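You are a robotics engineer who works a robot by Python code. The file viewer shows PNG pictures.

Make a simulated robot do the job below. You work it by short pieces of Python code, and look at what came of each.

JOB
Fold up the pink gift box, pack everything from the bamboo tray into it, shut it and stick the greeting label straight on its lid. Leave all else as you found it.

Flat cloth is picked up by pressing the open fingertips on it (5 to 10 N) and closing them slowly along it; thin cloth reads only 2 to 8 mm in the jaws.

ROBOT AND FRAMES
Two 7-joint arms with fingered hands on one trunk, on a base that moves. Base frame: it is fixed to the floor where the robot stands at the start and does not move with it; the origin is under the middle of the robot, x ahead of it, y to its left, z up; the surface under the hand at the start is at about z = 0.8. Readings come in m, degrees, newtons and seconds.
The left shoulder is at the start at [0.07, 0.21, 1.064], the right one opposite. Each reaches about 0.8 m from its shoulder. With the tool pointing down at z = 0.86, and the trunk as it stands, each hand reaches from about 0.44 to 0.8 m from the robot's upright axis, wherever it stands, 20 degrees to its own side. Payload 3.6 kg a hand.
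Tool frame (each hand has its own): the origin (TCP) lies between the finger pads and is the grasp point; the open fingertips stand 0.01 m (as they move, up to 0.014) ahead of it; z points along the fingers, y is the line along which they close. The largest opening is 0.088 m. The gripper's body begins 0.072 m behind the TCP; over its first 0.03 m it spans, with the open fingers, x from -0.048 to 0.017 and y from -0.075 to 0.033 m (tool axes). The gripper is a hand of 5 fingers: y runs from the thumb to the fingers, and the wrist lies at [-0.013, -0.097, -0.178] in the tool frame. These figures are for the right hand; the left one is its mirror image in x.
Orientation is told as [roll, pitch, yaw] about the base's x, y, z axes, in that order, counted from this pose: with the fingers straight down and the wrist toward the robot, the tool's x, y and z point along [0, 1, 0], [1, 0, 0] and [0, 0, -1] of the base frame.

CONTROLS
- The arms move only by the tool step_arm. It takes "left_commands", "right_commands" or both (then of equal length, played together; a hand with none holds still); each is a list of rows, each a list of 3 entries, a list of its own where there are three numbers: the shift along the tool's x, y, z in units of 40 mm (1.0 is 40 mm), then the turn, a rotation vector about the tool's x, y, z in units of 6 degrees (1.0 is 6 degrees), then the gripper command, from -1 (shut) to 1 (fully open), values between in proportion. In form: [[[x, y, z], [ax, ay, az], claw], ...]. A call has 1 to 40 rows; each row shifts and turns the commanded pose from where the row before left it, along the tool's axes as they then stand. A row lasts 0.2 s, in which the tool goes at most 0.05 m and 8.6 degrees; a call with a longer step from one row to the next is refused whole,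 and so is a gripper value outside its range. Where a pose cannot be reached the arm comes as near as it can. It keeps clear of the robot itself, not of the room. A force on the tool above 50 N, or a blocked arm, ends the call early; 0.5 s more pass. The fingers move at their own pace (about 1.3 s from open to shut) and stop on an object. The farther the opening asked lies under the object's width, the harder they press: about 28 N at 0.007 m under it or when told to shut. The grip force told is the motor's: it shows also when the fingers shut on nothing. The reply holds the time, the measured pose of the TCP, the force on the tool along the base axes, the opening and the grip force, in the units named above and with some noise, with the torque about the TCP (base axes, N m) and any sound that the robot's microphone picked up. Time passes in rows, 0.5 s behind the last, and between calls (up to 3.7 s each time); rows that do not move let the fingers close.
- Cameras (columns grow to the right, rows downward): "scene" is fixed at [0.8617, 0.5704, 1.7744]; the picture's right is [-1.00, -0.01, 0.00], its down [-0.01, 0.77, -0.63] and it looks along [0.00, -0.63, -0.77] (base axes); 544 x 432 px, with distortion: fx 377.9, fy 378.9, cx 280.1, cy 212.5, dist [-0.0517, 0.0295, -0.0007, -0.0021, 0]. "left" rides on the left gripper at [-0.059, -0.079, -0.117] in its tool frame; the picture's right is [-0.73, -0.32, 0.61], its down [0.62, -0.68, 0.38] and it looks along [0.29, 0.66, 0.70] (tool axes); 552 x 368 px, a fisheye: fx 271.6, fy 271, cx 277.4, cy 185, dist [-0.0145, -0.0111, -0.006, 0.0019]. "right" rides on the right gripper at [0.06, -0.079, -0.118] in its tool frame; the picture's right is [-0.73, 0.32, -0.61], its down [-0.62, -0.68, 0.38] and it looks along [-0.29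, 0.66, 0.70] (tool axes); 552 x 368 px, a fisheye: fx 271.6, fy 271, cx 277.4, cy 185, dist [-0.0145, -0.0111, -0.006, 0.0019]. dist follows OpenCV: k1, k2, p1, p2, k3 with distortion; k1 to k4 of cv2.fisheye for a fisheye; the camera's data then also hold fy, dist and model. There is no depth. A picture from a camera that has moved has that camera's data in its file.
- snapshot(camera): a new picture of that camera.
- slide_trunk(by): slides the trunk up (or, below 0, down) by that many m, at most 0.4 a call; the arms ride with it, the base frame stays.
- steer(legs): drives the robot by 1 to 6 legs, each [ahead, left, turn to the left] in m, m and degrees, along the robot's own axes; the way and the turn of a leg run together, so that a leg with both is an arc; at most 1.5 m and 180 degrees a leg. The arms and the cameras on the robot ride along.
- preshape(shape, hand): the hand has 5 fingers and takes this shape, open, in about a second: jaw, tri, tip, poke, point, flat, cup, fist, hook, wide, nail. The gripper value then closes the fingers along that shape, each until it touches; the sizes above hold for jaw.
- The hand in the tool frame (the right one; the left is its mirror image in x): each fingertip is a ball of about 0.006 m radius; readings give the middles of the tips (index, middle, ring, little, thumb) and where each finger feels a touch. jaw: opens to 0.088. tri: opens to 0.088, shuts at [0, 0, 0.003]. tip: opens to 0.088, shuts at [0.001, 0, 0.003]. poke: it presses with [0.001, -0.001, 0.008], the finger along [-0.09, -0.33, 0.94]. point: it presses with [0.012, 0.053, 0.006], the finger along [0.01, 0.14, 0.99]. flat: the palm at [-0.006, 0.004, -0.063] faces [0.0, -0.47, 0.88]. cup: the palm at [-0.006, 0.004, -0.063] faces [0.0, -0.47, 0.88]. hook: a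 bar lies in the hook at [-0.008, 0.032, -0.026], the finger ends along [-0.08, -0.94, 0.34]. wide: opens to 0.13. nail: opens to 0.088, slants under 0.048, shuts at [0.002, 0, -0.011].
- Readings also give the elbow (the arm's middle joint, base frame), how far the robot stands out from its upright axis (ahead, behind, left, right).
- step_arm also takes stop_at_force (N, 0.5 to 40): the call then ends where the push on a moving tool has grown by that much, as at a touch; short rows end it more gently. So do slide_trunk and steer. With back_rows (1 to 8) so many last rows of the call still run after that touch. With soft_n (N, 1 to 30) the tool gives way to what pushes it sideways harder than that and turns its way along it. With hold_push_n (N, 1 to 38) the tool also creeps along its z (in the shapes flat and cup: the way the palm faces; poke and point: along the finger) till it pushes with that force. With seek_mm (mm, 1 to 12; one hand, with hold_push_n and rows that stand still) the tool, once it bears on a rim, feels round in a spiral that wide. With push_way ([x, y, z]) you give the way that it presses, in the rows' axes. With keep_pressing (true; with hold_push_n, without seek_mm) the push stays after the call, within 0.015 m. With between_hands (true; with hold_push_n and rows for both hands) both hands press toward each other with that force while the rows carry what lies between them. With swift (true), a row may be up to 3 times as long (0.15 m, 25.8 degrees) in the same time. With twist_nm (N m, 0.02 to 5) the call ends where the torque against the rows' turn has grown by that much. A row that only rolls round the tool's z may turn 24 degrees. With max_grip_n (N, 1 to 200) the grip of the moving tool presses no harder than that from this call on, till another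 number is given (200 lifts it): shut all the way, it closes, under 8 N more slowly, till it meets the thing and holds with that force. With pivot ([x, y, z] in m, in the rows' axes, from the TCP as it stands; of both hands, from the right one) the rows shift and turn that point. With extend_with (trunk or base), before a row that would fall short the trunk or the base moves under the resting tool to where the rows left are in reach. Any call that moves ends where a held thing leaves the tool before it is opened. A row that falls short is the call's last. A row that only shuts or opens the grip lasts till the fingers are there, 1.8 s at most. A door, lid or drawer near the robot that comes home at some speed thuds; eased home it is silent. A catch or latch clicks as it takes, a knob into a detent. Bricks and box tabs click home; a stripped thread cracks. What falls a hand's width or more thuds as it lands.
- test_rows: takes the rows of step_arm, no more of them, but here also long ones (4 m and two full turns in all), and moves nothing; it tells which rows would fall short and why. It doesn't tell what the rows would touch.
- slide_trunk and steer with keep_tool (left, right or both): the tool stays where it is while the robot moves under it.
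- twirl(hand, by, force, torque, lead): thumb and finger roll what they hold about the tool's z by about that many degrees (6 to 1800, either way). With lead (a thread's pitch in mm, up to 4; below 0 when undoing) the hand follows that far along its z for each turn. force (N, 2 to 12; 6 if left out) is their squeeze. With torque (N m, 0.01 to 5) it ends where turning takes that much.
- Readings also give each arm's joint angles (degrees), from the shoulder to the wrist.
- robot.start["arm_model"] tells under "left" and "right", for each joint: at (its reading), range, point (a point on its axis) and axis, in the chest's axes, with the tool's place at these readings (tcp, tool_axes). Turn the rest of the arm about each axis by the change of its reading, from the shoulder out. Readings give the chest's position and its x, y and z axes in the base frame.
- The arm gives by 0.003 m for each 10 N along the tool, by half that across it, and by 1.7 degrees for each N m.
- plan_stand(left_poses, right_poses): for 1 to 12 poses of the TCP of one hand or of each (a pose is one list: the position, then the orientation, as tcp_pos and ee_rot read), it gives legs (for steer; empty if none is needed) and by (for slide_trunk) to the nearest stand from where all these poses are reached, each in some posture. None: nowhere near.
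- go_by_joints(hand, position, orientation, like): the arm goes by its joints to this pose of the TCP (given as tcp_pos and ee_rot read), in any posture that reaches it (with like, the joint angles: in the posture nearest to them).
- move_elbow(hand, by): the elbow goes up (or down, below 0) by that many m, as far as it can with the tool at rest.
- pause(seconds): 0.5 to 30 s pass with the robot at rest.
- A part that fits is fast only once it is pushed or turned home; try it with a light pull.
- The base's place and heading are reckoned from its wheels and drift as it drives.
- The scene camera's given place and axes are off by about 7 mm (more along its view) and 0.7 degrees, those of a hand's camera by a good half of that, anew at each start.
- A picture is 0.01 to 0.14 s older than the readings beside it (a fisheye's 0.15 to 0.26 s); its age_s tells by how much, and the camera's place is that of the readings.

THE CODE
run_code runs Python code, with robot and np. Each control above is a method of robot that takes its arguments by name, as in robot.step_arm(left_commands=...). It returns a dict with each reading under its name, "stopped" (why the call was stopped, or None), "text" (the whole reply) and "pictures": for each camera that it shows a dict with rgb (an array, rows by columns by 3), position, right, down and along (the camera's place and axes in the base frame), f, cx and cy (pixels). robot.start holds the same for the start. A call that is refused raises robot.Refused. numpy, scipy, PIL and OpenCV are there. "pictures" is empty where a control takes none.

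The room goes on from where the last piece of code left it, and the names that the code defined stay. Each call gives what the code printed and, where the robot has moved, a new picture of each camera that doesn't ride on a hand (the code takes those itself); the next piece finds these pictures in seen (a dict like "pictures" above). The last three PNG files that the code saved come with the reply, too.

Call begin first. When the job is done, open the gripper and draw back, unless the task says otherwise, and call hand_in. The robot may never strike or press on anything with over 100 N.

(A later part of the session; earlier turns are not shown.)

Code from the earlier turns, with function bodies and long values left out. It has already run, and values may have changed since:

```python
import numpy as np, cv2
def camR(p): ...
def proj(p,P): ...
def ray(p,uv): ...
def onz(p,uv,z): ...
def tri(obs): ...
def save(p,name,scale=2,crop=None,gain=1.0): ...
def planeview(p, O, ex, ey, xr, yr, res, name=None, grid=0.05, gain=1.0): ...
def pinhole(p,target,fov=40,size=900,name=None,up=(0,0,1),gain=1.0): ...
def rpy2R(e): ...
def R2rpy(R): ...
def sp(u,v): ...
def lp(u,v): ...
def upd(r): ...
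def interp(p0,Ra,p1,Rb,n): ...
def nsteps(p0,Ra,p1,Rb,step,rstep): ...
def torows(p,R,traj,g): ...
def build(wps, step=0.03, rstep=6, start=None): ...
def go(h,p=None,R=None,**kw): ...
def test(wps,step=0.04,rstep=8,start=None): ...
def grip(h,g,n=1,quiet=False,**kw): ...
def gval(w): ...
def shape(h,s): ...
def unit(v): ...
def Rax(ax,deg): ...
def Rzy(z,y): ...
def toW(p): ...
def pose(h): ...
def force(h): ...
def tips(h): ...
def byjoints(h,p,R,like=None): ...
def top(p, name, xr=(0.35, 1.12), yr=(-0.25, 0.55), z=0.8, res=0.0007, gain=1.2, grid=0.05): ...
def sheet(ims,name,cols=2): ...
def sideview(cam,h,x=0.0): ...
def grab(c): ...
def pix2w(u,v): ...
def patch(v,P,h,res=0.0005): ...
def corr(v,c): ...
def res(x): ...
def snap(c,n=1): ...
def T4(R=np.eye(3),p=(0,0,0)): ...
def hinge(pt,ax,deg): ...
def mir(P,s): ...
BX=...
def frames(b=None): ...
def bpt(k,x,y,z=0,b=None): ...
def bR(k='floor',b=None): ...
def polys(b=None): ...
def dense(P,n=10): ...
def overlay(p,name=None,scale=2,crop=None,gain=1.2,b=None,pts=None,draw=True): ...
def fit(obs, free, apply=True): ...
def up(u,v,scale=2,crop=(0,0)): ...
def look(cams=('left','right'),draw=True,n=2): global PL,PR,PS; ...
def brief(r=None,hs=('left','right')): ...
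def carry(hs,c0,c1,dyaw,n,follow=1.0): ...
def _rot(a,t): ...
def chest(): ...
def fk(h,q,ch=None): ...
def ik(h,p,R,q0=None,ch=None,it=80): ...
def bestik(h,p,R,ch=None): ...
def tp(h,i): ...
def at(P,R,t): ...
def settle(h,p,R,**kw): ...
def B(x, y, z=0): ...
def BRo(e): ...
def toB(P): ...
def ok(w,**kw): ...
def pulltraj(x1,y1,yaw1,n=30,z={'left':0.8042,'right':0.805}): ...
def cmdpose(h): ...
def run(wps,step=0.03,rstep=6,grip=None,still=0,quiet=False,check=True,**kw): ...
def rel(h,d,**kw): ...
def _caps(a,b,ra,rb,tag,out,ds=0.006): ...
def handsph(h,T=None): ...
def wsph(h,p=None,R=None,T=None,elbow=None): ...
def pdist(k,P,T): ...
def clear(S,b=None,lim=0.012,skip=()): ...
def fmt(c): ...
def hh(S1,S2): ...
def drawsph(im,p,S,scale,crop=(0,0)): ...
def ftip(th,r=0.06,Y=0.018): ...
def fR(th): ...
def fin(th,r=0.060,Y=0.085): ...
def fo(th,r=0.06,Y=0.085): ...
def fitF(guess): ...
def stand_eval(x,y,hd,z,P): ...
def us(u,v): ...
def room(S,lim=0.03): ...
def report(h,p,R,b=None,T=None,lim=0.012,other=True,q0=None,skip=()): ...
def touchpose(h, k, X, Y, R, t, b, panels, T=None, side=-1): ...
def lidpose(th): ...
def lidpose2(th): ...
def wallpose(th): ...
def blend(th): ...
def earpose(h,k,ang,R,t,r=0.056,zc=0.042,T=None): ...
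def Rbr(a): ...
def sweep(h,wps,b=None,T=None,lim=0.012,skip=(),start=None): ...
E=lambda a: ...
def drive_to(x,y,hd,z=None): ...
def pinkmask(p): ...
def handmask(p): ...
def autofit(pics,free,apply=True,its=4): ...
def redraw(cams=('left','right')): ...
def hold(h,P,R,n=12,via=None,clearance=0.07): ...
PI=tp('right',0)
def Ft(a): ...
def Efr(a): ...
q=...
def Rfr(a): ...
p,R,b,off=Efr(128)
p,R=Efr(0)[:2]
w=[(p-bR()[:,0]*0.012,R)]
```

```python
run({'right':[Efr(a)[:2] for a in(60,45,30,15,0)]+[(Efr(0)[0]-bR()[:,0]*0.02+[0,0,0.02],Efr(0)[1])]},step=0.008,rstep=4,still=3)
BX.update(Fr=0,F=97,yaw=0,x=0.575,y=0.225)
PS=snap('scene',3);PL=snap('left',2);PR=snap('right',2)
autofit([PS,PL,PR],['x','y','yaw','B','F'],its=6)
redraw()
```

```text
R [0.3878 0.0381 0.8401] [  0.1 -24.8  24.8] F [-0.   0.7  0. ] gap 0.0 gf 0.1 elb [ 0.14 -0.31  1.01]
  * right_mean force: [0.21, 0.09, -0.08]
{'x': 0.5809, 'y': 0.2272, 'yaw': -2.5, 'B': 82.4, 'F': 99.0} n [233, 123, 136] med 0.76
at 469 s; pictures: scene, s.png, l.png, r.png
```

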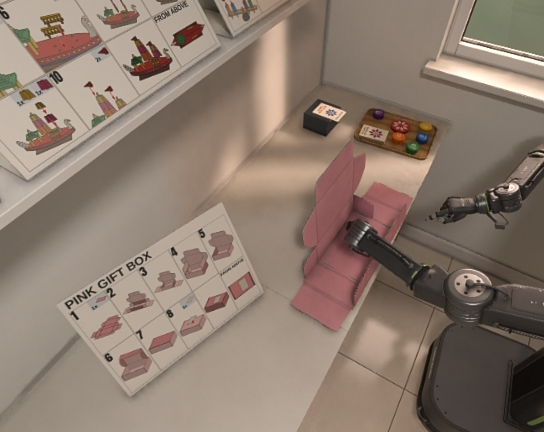

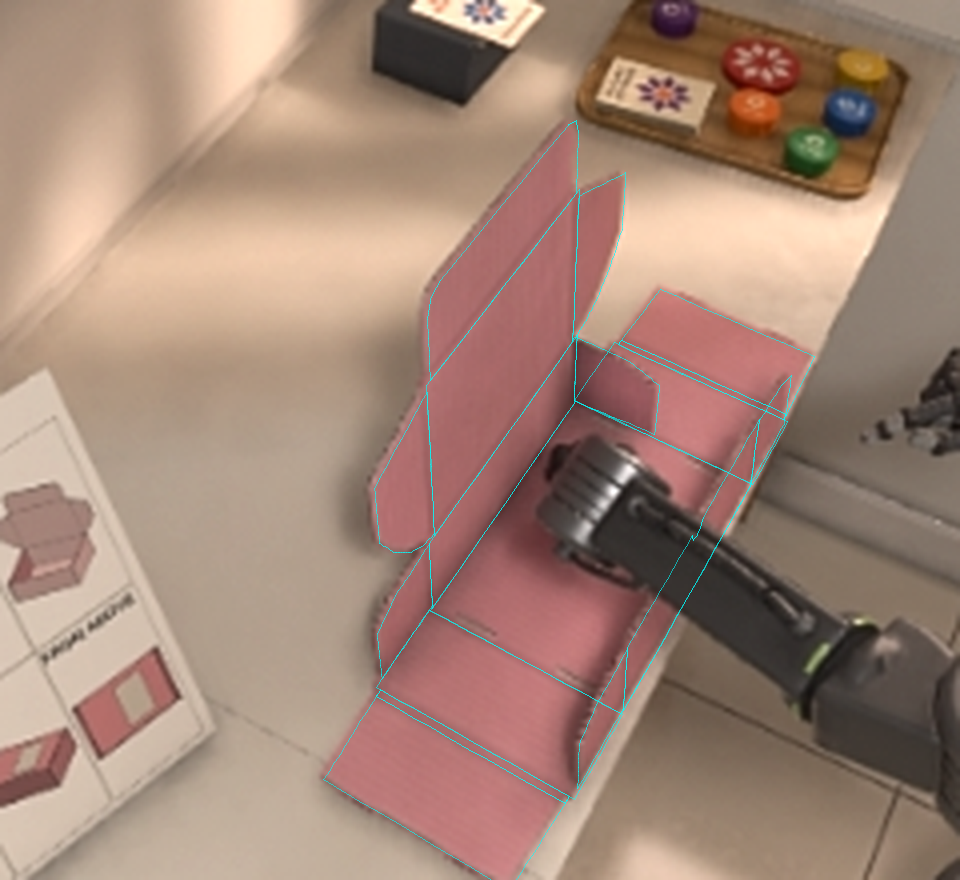

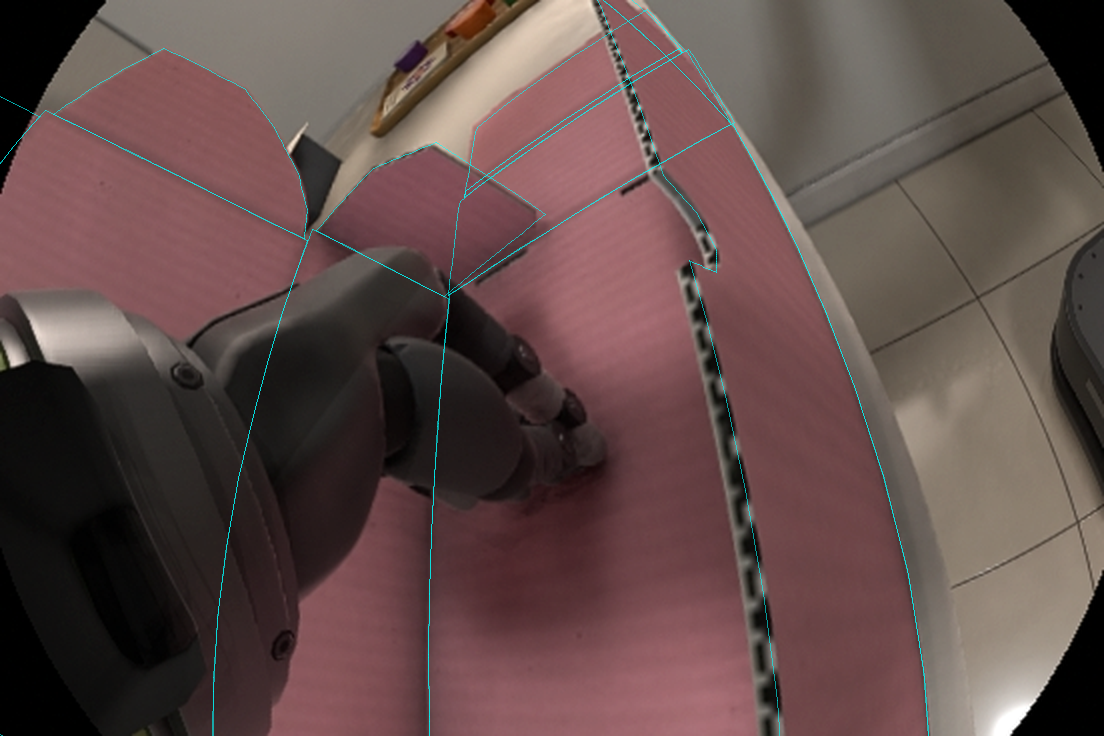

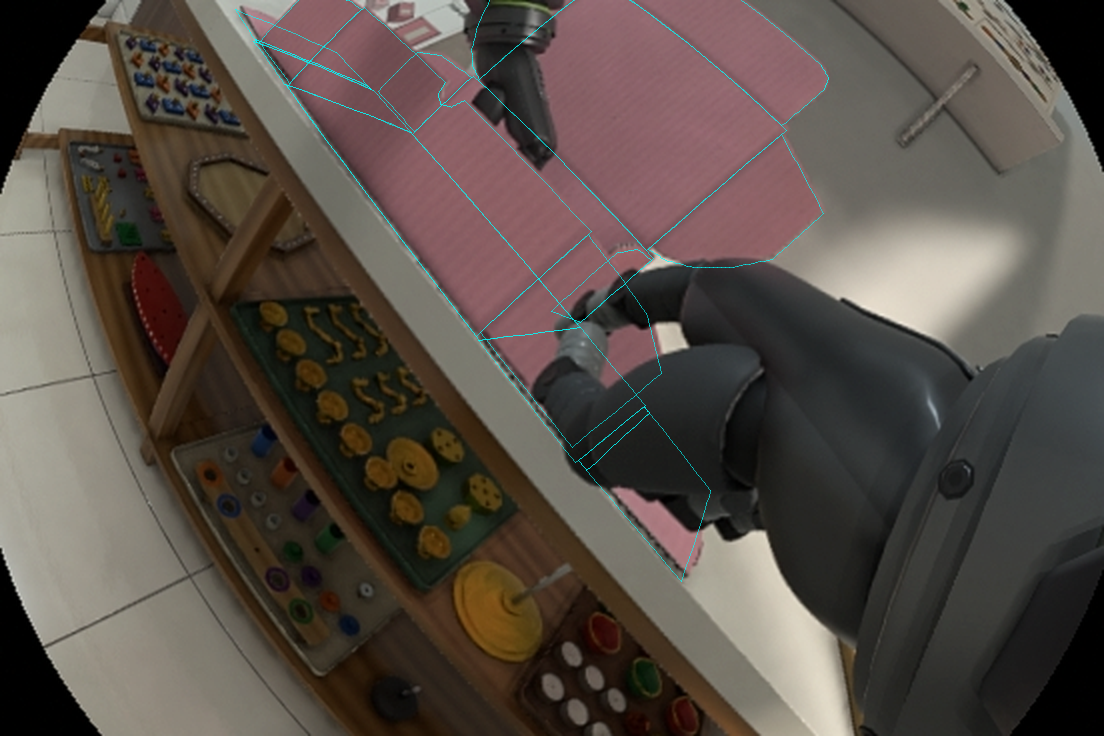

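```python
BX.update(F=99.5)
def Fi(a):
    b=dict(BX,F=a); R=Rax(bR()[:,1],8)@BRo([0,-5,80]); return touchpose('right','F',-0.079-0.058,-0.085,R,PI,b,['F','Fr'],side=1)[0],R,b
q=None
for a in(100,85,66):
    p,R,b=Fi(a); print(a,end=' '); q=report('right',p,R,b,q0=q)
p,R,_=Fi(100); p=p+bR()[:,0]*0.008
w=[(p+[-0.06,-0.04,0.08],R),(p+[0,0,0.06],R),(p,R)]; sweep('right',w)
```

```text
100 ik  24 | Fr/thumb:0 F/thumb:1 F/index:12 | index-index:62
85 ik  24 | Fr/thumb:0 F/thumb:1 F/index:8 | index-index:76
66 ik  26 | Fr/thumb:0 F/index:1 F/thumb:1 | index-palm:97
sweep ik 9 | Fr/thumb:9 F/thumb:10 | index-index:57
at 469 s; pictures: none, as the robot has not moved
```

```python
def Fi(a):
    b=dict(BX,F=a); R=Rax(bR()[:,1],8)@BRo([0,-5,80]); return touchpose('right','F',-0.079-0.043,-0.08,R,PI,b,['F','Fr'],side=1)[0],R,b
for a in(100,66):
    p,R,b=Fi(a); print(a,end=' '); q=report('right',p,R,b,q0=q)
p,R,_=Fi(100); p=p+bR()[:,0]*0.008
w=[(p+[-0.06,-0.04,0.09],R),(p+[0,0,0.07],R),(p,R)]; sweep('right',w); run({'right':w},step=0.015)
run({'right':[Fi(a)[:2] for a in(100,90,80,72,66)]},step=0.005,still=5)
PLa=snap('left')
run({'right':[Fi(a)[:2] for a in(80,92,100)]},step=0.006,still=3)
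PL=snap('left')
sheet([overlay(PLa,None,2,b=dict(BX,F=66)),overlay(PL,None,2,b=dict(BX,F=80))],'l.png',1)
```

```text
100 ik  22 | Fr/thumb:0 F/thumb:5 | index-index:58
66 ik  26 | Fr/thumb:0 F/thumb:1 F/index:2 | index-index:89
sweep ik 9 | Br/little:8 Fr/thumb:9 F/thumb:11 | index-index:53
  R [0.5394 0.0947 0.8378] [ 7.7 -3.5 76.8] F [-0.3 -0.7  0.9] gap 0.0 gf 0.1 elb [ 0.3  -0.17  1.05]
  R [0.4874 0.098  0.8394] [ 7.7 -3.5 76.6] F [ 1.  -0.6  1.5] gap 0.0 gf 0.1 elb [ 0.28 -0.21  1.06]
  * right_mean force: [0.62, -1.03, 0.78]
  * right_touch: [-, -, -, -, [0.0193, 0.0065, -0.0198]]
  R [0.5279 0.0957 0.8356] [ 7.9 -3.5 76.8] F [-0.5 -0.5  0.2] gap 0.0 gf 0.0 elb [ 0.3  -0.18  1.06]
  * right_mean force: [0.32, -0.26, -0.12]
at 479 s; pictures: scene, l.png
```

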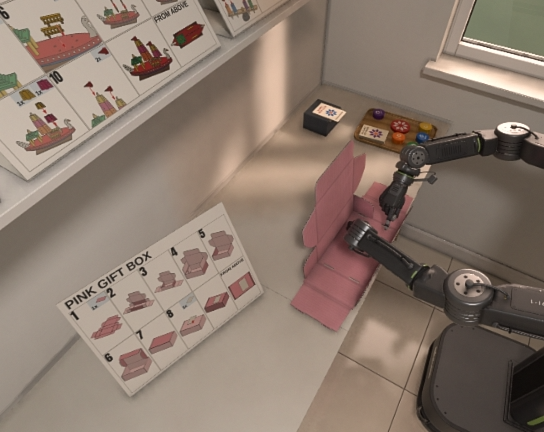

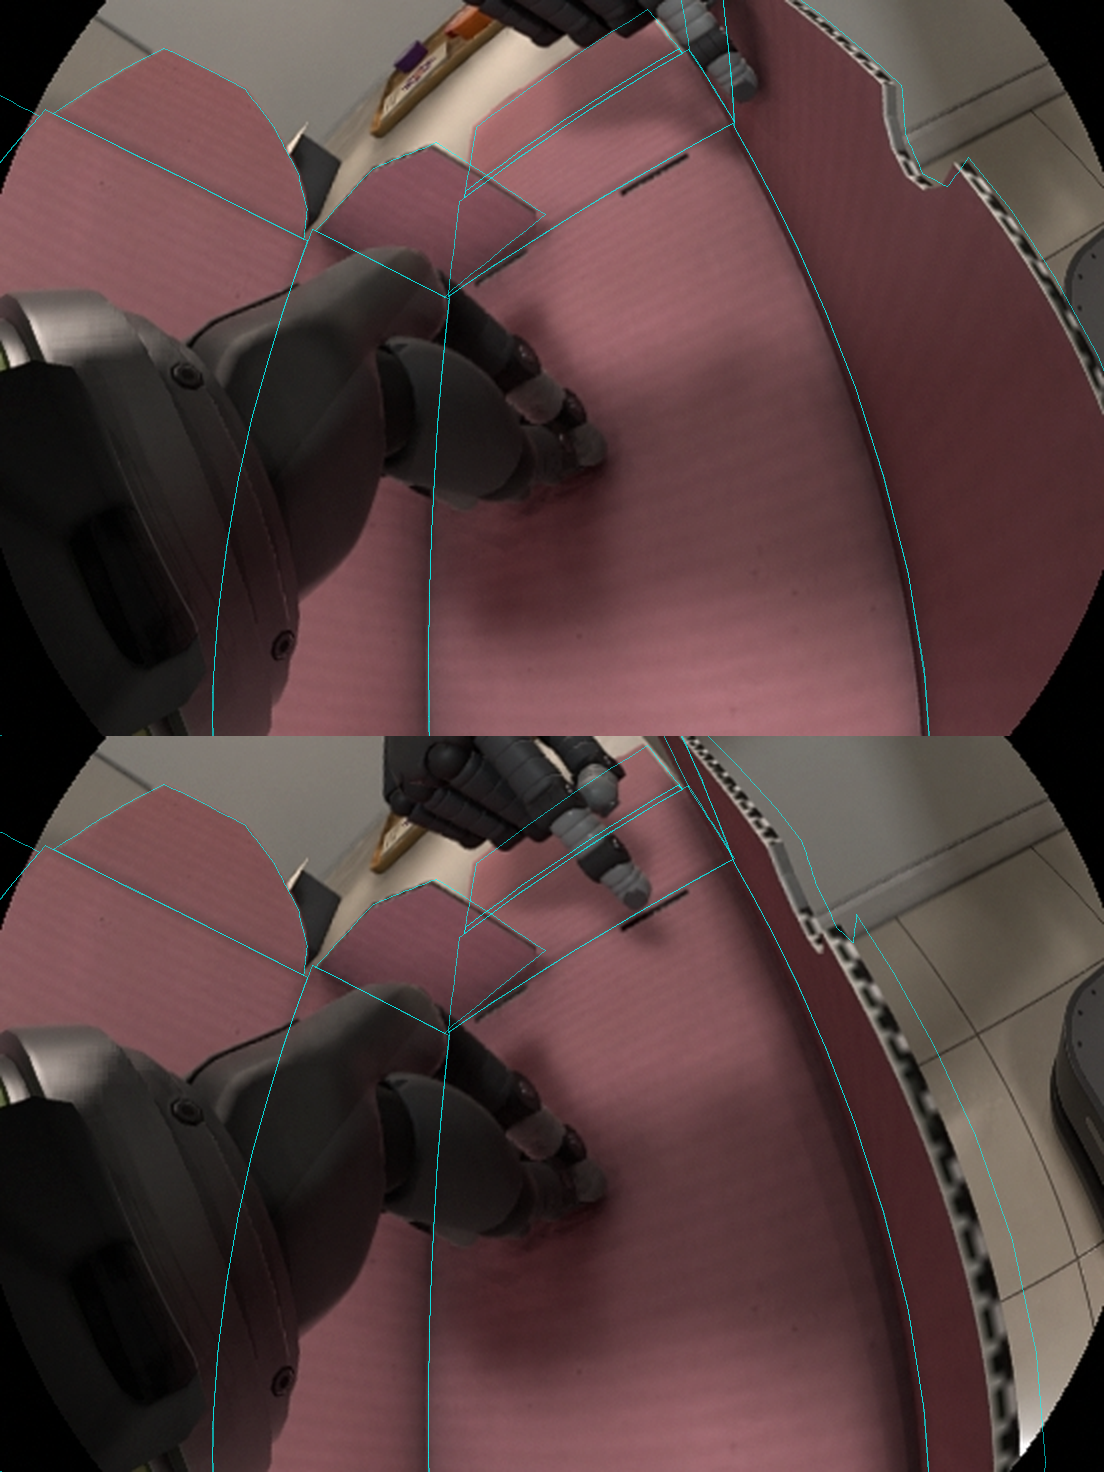

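```python
BX.update(F=83.5)
def Rfr(a): return BRo([0,np.interp(a,[0,60,130],[-18,-18,-16]),np.interp(a,[0,30,90,130],[30,45,80,88])])
def Efr(a):
    F0=BX['F']; BX['F']=np.interp(a,[0,15,70,110],[84,89,88,84]); r=earpose('right','Fr',a,Rfr(a),PI,r=0.058,zc=np.interp(a,[0,10,70],[0.014,0.015,0.036])); BX['F']=F0; return r
for a in(0,20,60,128):
    p,R,b,off=Efr(a); print(a,end=' '); report('right',p,R,b)
pc,Rc=pose('right'); p,R=Efr(0)[:2]; p=p-bR()[:,0]*0.012
w=[(pc+[0.005,0,0.075],Rc),(p+[-0.01,0,0.11],R),(p+[-0.01,0,0.03],R),(p,R)]; sweep('right',w); run({'right':w},step=0.02)
run({'right':[Efr(a)[:2] for a in(0,10,20,30,40)]},step=0.004,rstep=3,still=3,stop_at_force=4.5)
BX['Fr']=40; BX['F']=89; look(('left',))
```

```text
0 ik  24 | Fr/index:0 Sr/index:8 | index-index:165
20 ik  33 | Fr/index:0 | index-index:153
60 ik  49 | Fr/index:0 | index-index:119
128 ik  21 | Fr/index:0 | index-index:57
sweep ik 8 | Fr/index:12 | index-index:57
  R [0.4343 0.0198 0.7992] [  0.2 -17.8  27.6] F [-0.7 -0.3  0.1] gap 0.0 gf 0.1 elb [ 0.17 -0.3   1.04]
  R [0.5012 0.0161 0.8117] [  0.3 -17.9  48.1] F [-0.8  0.2 -0.5] gap 0.0 gf 0.0 elb [ 0.24 -0.28  1.11]
  * right_mean force: [-1.68, 0.0, -0.37]
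  * right_touch: [[0.008, 0.0591, 0.0041], -, -, -, -]
at 489 s; pictures: scene, s.png, l.png
```

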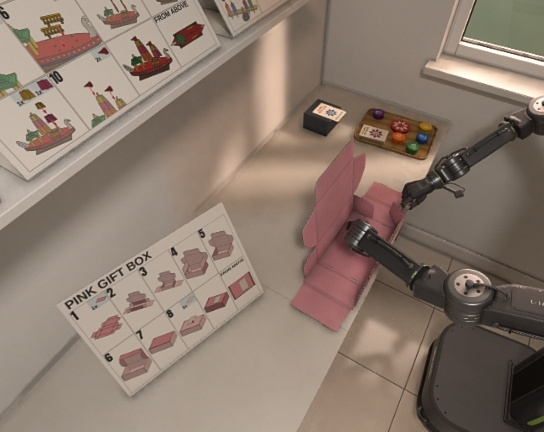

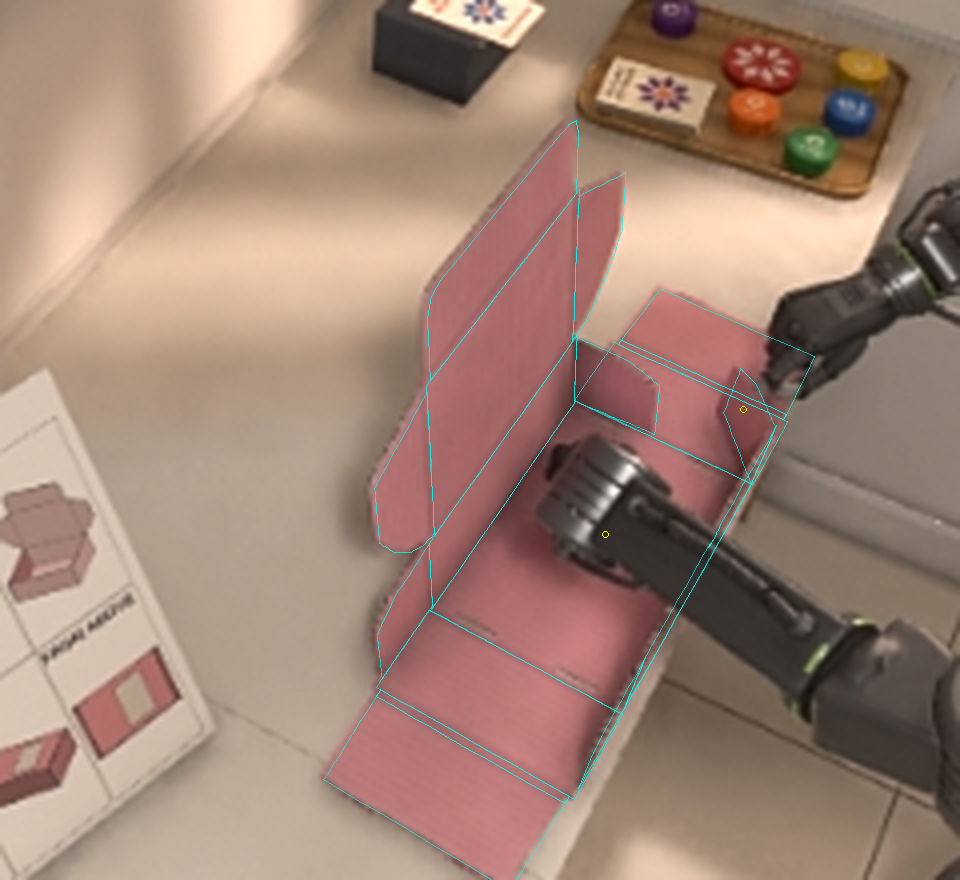

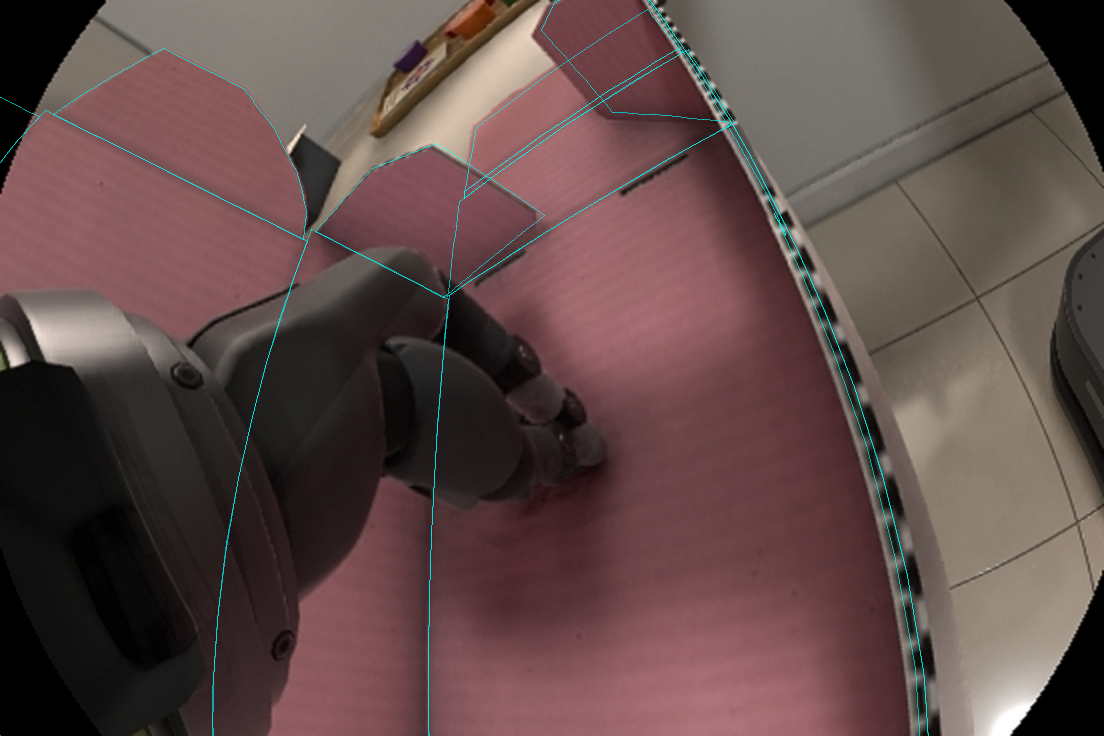

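```python
r=run({'right':[Efr(a)[:2] for a in(52,64,76,88,100,112,124)]},step=0.005,rstep=3,still=3,stop_at_force=4)
PLa=snap('left')
if not r['stopped']:
    run({'right':[Efr(a)[:2] for a in(110,95,80)]+[(B(-0.02,-0.25,0.06),BRo([0,-15,75]))]},step=0.008,rstep=3,still=3)
BX['Fr']=90; BX['F']=85; look()
sheet([overlay(PLa,None,2,b=dict(BX,Fr=124)),overlay(PL,None,2)],'l.png',1)
```

```text
R [0.5538 0.084  0.8278] [  0.1 -16.2  84.2] F [ 1.4 -1.5  0.7] gap 0.0804 gf 0.1 elb [ 0.32 -0.17  1.12]
  * right_mean force: [-0.23, -1.19, 0.19]
  * right_touch: [[0.0149, 0.0575, 0.0041], -, -, -, -]
  R [ 0.5508 -0.0217  0.8608] [  0.4 -14.9  72.4] F [-0.3  0.7 -0.7] gap 0.0804 gf 0.1 elb [ 0.27 -0.24  1.15]
  * right_mean force: [-0.38, -0.24, -0.12]
at 498 s; pictures: scene, s.png, r.png, l.png
```

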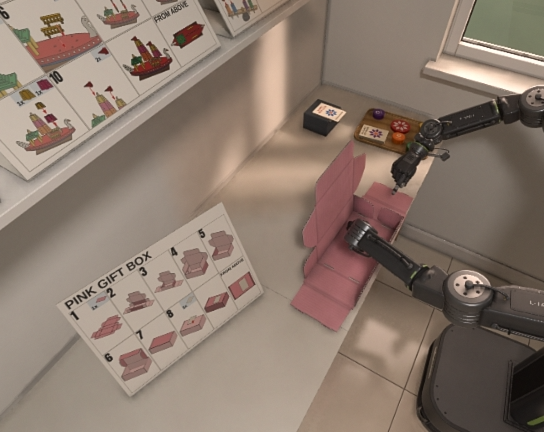

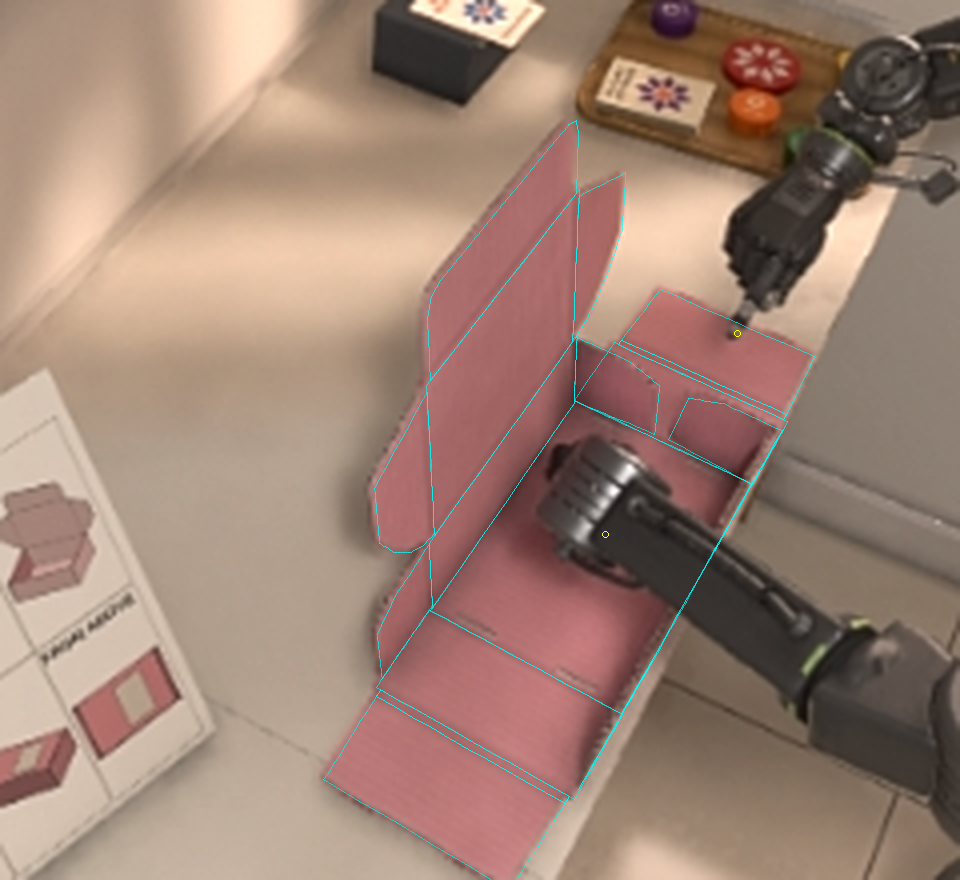

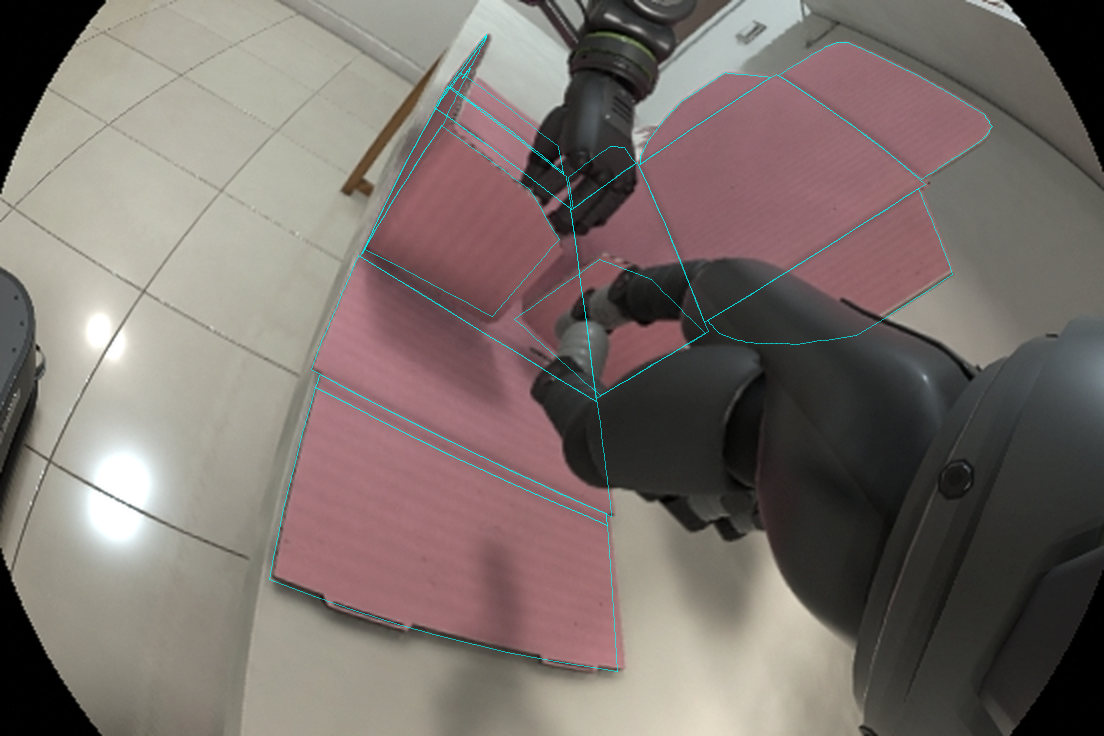

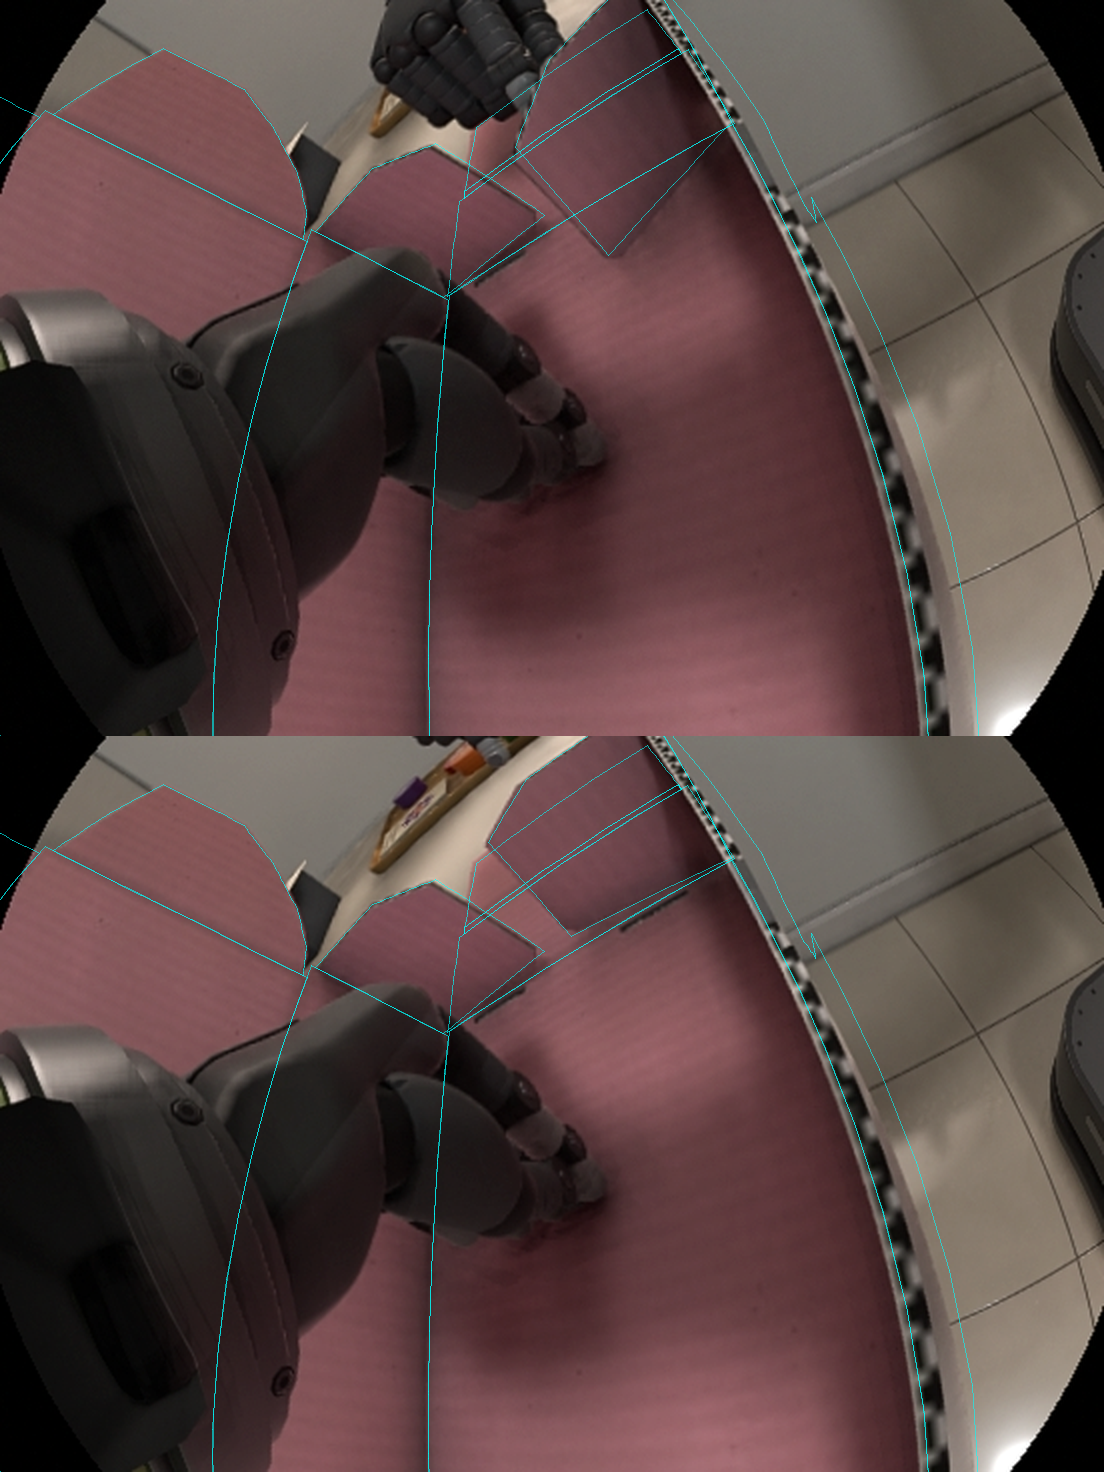

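```python
BX.update(F=88,Fr=90)
R=BRo([0,-12,35]); P0=B(0.088,-0.25,0.005)
w=[at(P0+[0,0,0.05],R,PI),at(P0+[0,0,0.012],R,PI)]; sweep('right',w); run({'right':w},step=0.015)
go('right',*at(P0+[0,0,-0.002],R,PI),step=0.002,stop_at_force=2); print(tips('right')[0])
rel('left',[0,0,0.003],step=0.002,still=3)
c=pose('left')[0].copy(); pr_=cmdpose('right')[0]; t0=tips('right')[0]; off=t0-pr_
w=[]
for a in np.linspace(-1,-11,11):
    t=c+Rax([0,0,1],a)@(t0-c); w.append((t-off,None))
run({'right':w},step=0.005,still=1,stop_at_force=8)
rel('right',[0.006,0,0.05],step=0.01,still=3)
BX.update(yaw=-11,x=0.581,y=0.229)
PS=snap('scene',3);PL=snap('left',2);PR=snap('right',2)
autofit([PS,PL,PR],['x','y','yaw'],its=6)
redraw()
```

```text
sweep ik 13 | table/index:12 | index-index:163
  R [ 0.6236 -0.064   0.8073] [  0.  -12.   32.8] F [-0.1  0.   0.2] gap 0.0804 gf 0.0 elb [ 0.29 -0.21  1.13]
  R [ 0.6223 -0.0619  0.7945] [  0.1 -12.1  32.8] F [0.4 0.5 1.3] gap 0.0804 gf 0.0 elb [ 0.29 -0.22  1.12]
  * right_touch: [[0.011, 0.0513, 0.0042], -, -, -, -]
  STOPPED: stopped in row 8 (right hand): the force on the tool changed by as much as was asked; the commanded pose now lies on the row's line, as far along as t
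[ 0.6601 -0.0238  0.805 ]
  L [0.5847 0.22   0.8132] [  0.   -3.1 -73.9] F [0.5 0.5 0.5] gap 0.0 gf 9.8 elb [0.29 0.42 1.05]
  * left_mean force: [-0.04, -0.21, 0.33]
  * right_touch: [[0.0126, 0.052, 0.0047], -, -, -, -]
  R [ 0.573  -0.0739  0.7933] [  0.  -12.2  32.8] F [0.6 0.3 1.6] gap 0.0807 gf 0.1 elb [ 0.26 -0.25  1.13]
  * right_touch: [[0.0116, 0.0509, 0.0033], -, -, -, -]
  R [ 0.5783 -0.0729  0.8431] [  0.1 -12.   32.7] F [-0.9  0.3  0. ] gap 0.0002 gf 0.0 elb [ 0.26 -0.25  1.18]
  * right_mean force: [-0.11, -0.13, -0.01]
{'x': 0.5701, 'y': 0.229, 'yaw': -8.4} n [229, 59, 78] med 1.01
at 513 s; pictures: scene, s.png, l.png, r.png
```

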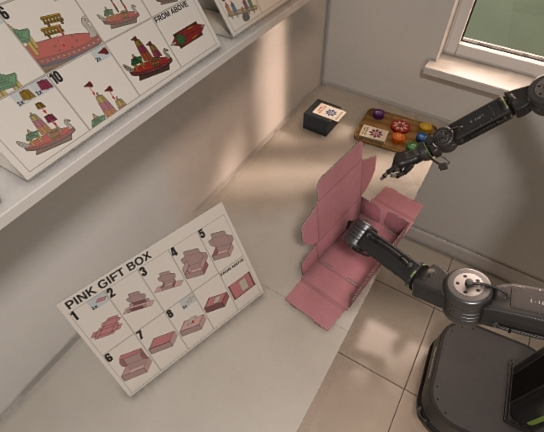

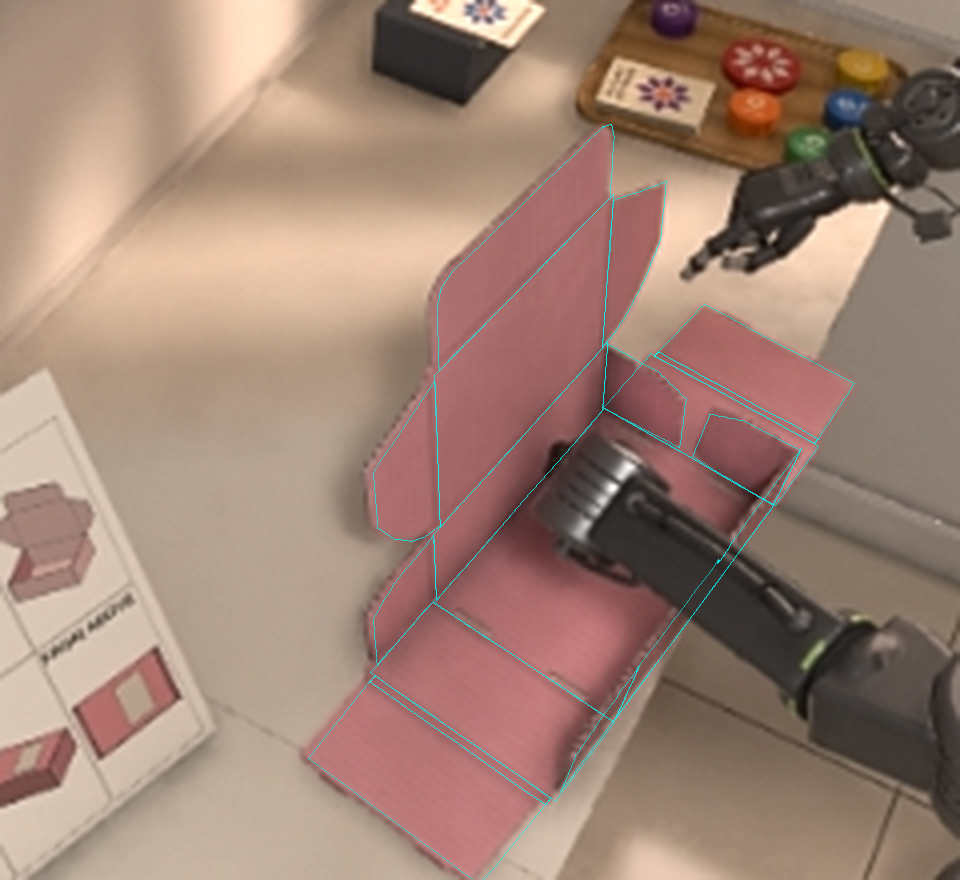

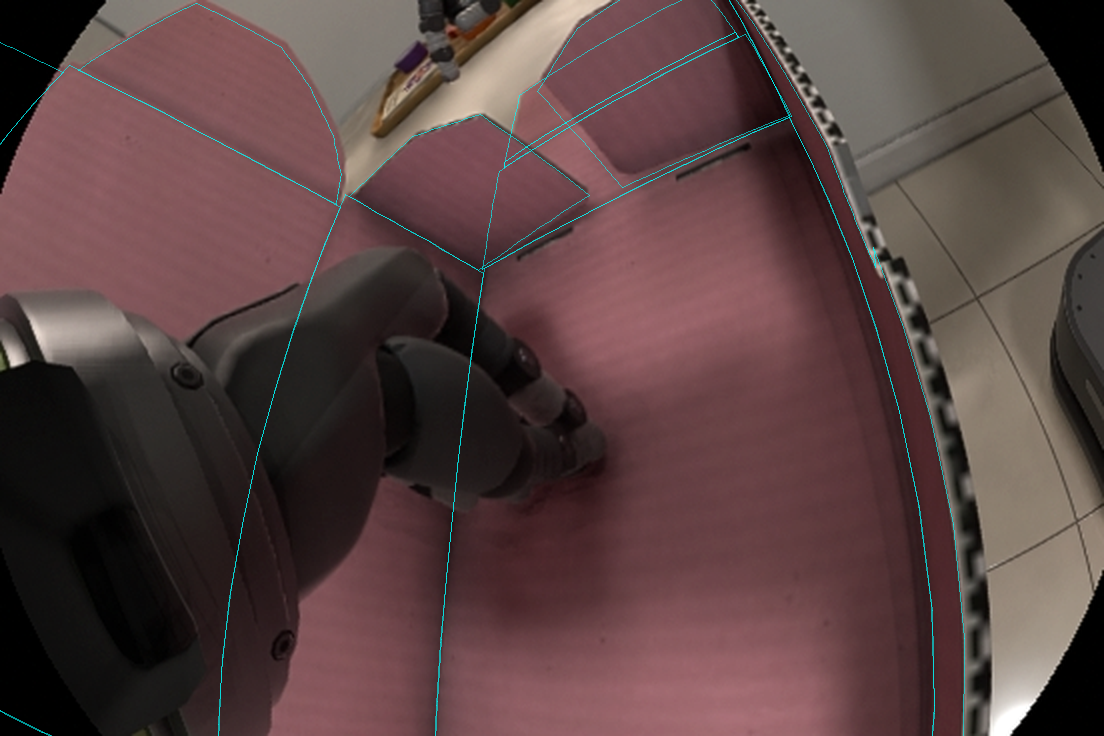

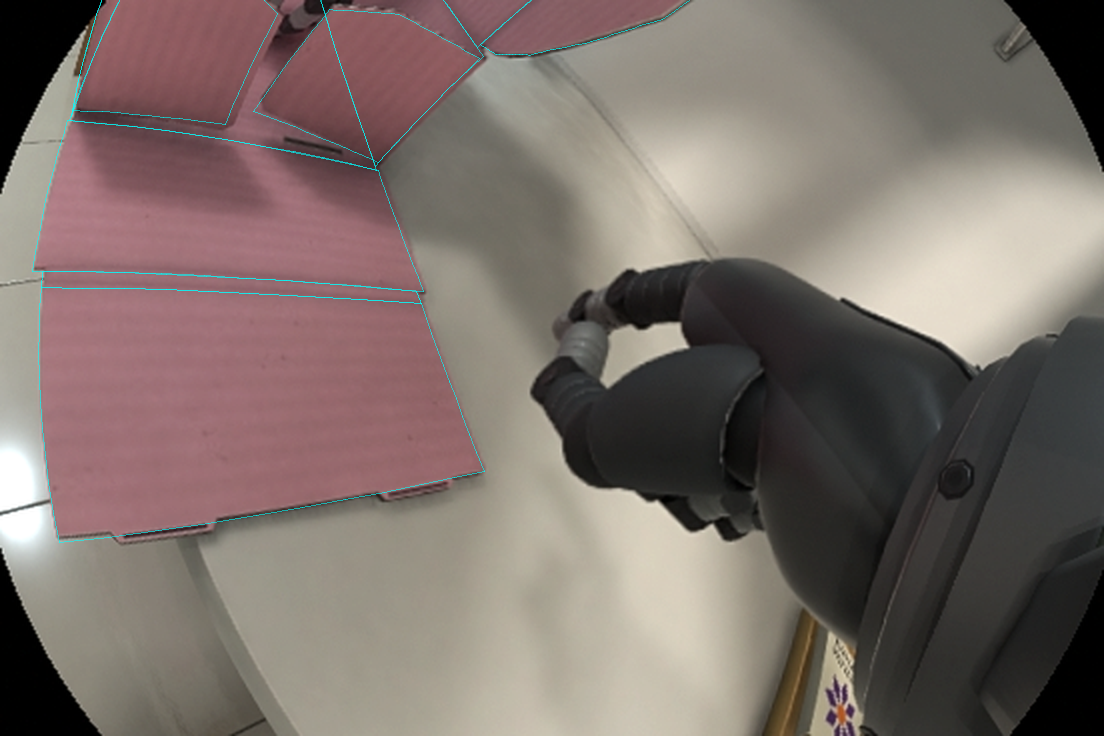

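```python
BX.update(x=0.571,y=0.229,yaw=-8.5,F=87)
Rl=BRo([0,-4,-62]); Ph=B(0.008,0.025,0.013)
rel('left',[0,0,0.01],step=0.01,quiet=True)
hold('left',Ph,Rl,clearance=0.012)
run({'right':[(B(-0.1,-0.3,0.10),BRo([0,-22,40]))]},quiet=True)
shape('right','flat'); upd(robot.pause(seconds=0.5)); MIDR=tp('right',1)
def SA(th,h='right'):
    s=-1 if h=='right' else 1; n='r' if h=='right' else 'l'
    a=np.interp(th,[0,30],[0,7]); b=dict(BX); b['S'+n]=th; b['T'+n]=a; b['I'+n]=a
    R=BRo([0,np.interp(th,[0,30,90],[-38,-32,-24]),-s*np.interp(th,[0,30,90],[35,45,70])])
    p,off=touchpose(h,'I'+n,np.interp(th,[10,50],[-0.052,-0.035]),s*0.243,R,tp(h,1),b,['I'+n,'T'+n,'S'+n]); return p,R,b,off
q=None
for th in(0,10,20,35,50,65,80,90):
    p,R,b,off=SA(th); print(th,'off %.0f'%(off*1000),end=' '); q=report('right',p,R,b,q0=q)
```

```text
sweep ik 26 |  | middle-index:229
  L [0.5819 0.2519 0.8115] [  0.6  -4.2 -70.8] F [-0.4 -0.8 12.1] gap 0.0 gf 10.1 elb [0.29 0.45 1.05]
  * left_mean force: [0.38, -1.6, 9.66]
  * left_touch: [-, [0.0065, 0.0023, 0.0067], -, -, -]
0 off 9 ik  38 | Ir/ring:0 Ir/middle:2 Ir/index:6 table/ring:9 table/middle:9 Ir/little:10 | index-index:244
10 off 7 ik  33 | Ir/middle:0 Ir/index:2 Ir/ring:5 | index-index:240
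20 off 7 ik  30 | Ir/middle:0 Ir/index:1 Ir/ring:11 | index-index:232
35 off 8 ik  27 | Ir/index:0 Ir/middle:1 | index-index:218
50 off 7 ik  28 | Ir/index:0 Ir/middle:1 | middle-index:197
65 off 7 ik  30 | Ir/middle:0 Ir/index:0 | middle-index:173
80 off 7 ik  24 | Ir/middle:0 Ir/index:2 | middle-palm:146
90 off 7 ik  24 | Ir/middle:0 Ir/index:2 | middle-palm:127
at 525 s; pictures: scene
```

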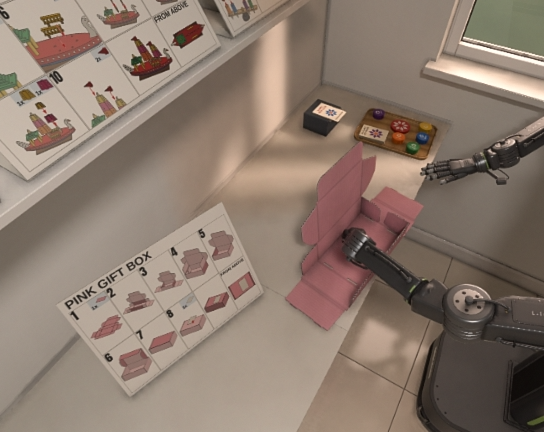

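```python
p,R,_,_=SA(0)
w=[(p+[-0.045,-0.03,0.07],R),(p+[-0.045,-0.03,-0.012],R),(p+[0,0,-0.012],R)]; sweep('right',w); run({'right':w},step=0.015)
r=run({'right':[SA(t)[:2] for t in(0,5,10,15,20,27,35,42,50)]},step=0.005,rstep=3,still=3,stop_at_force=5); print(force('left'))
BX.update(Sr=50,Tr=7,Ir=7); look()
```

```text
sweep ik 13 | table/ring:9 table/middle:9 | index-index:247
  R [ 0.4263 -0.0222  0.7135] [  0.1 -37.9  26.2] F [-0.9  1.   0.1] gap 0.0002 gf 0.1 elb [ 0.19 -0.29  1.02]
  * left_touch: [-, [0.0059, 0.0022, 0.0061], -, -, -]
  R [ 0.452  -0.0054  0.8379] [ -0.3 -29.3  44.7] F [-0.3 -1.2  0.8] gap 0.0002 gf 0.1 elb [ 0.17 -0.32  1.1 ]
  * left_touch: [-, [0.0054, 0.002, 0.0051], -, -, -]
  * right_mean force: [-0.87, -0.24, -0.69]
  * right_touch: [[0.0132, 0.0851, -0.0188], -, -, -, -]
[ 0.2072 -1.9588 11.9   ]
at 537 s; pictures: scene, s.png, l.png, r.png
```

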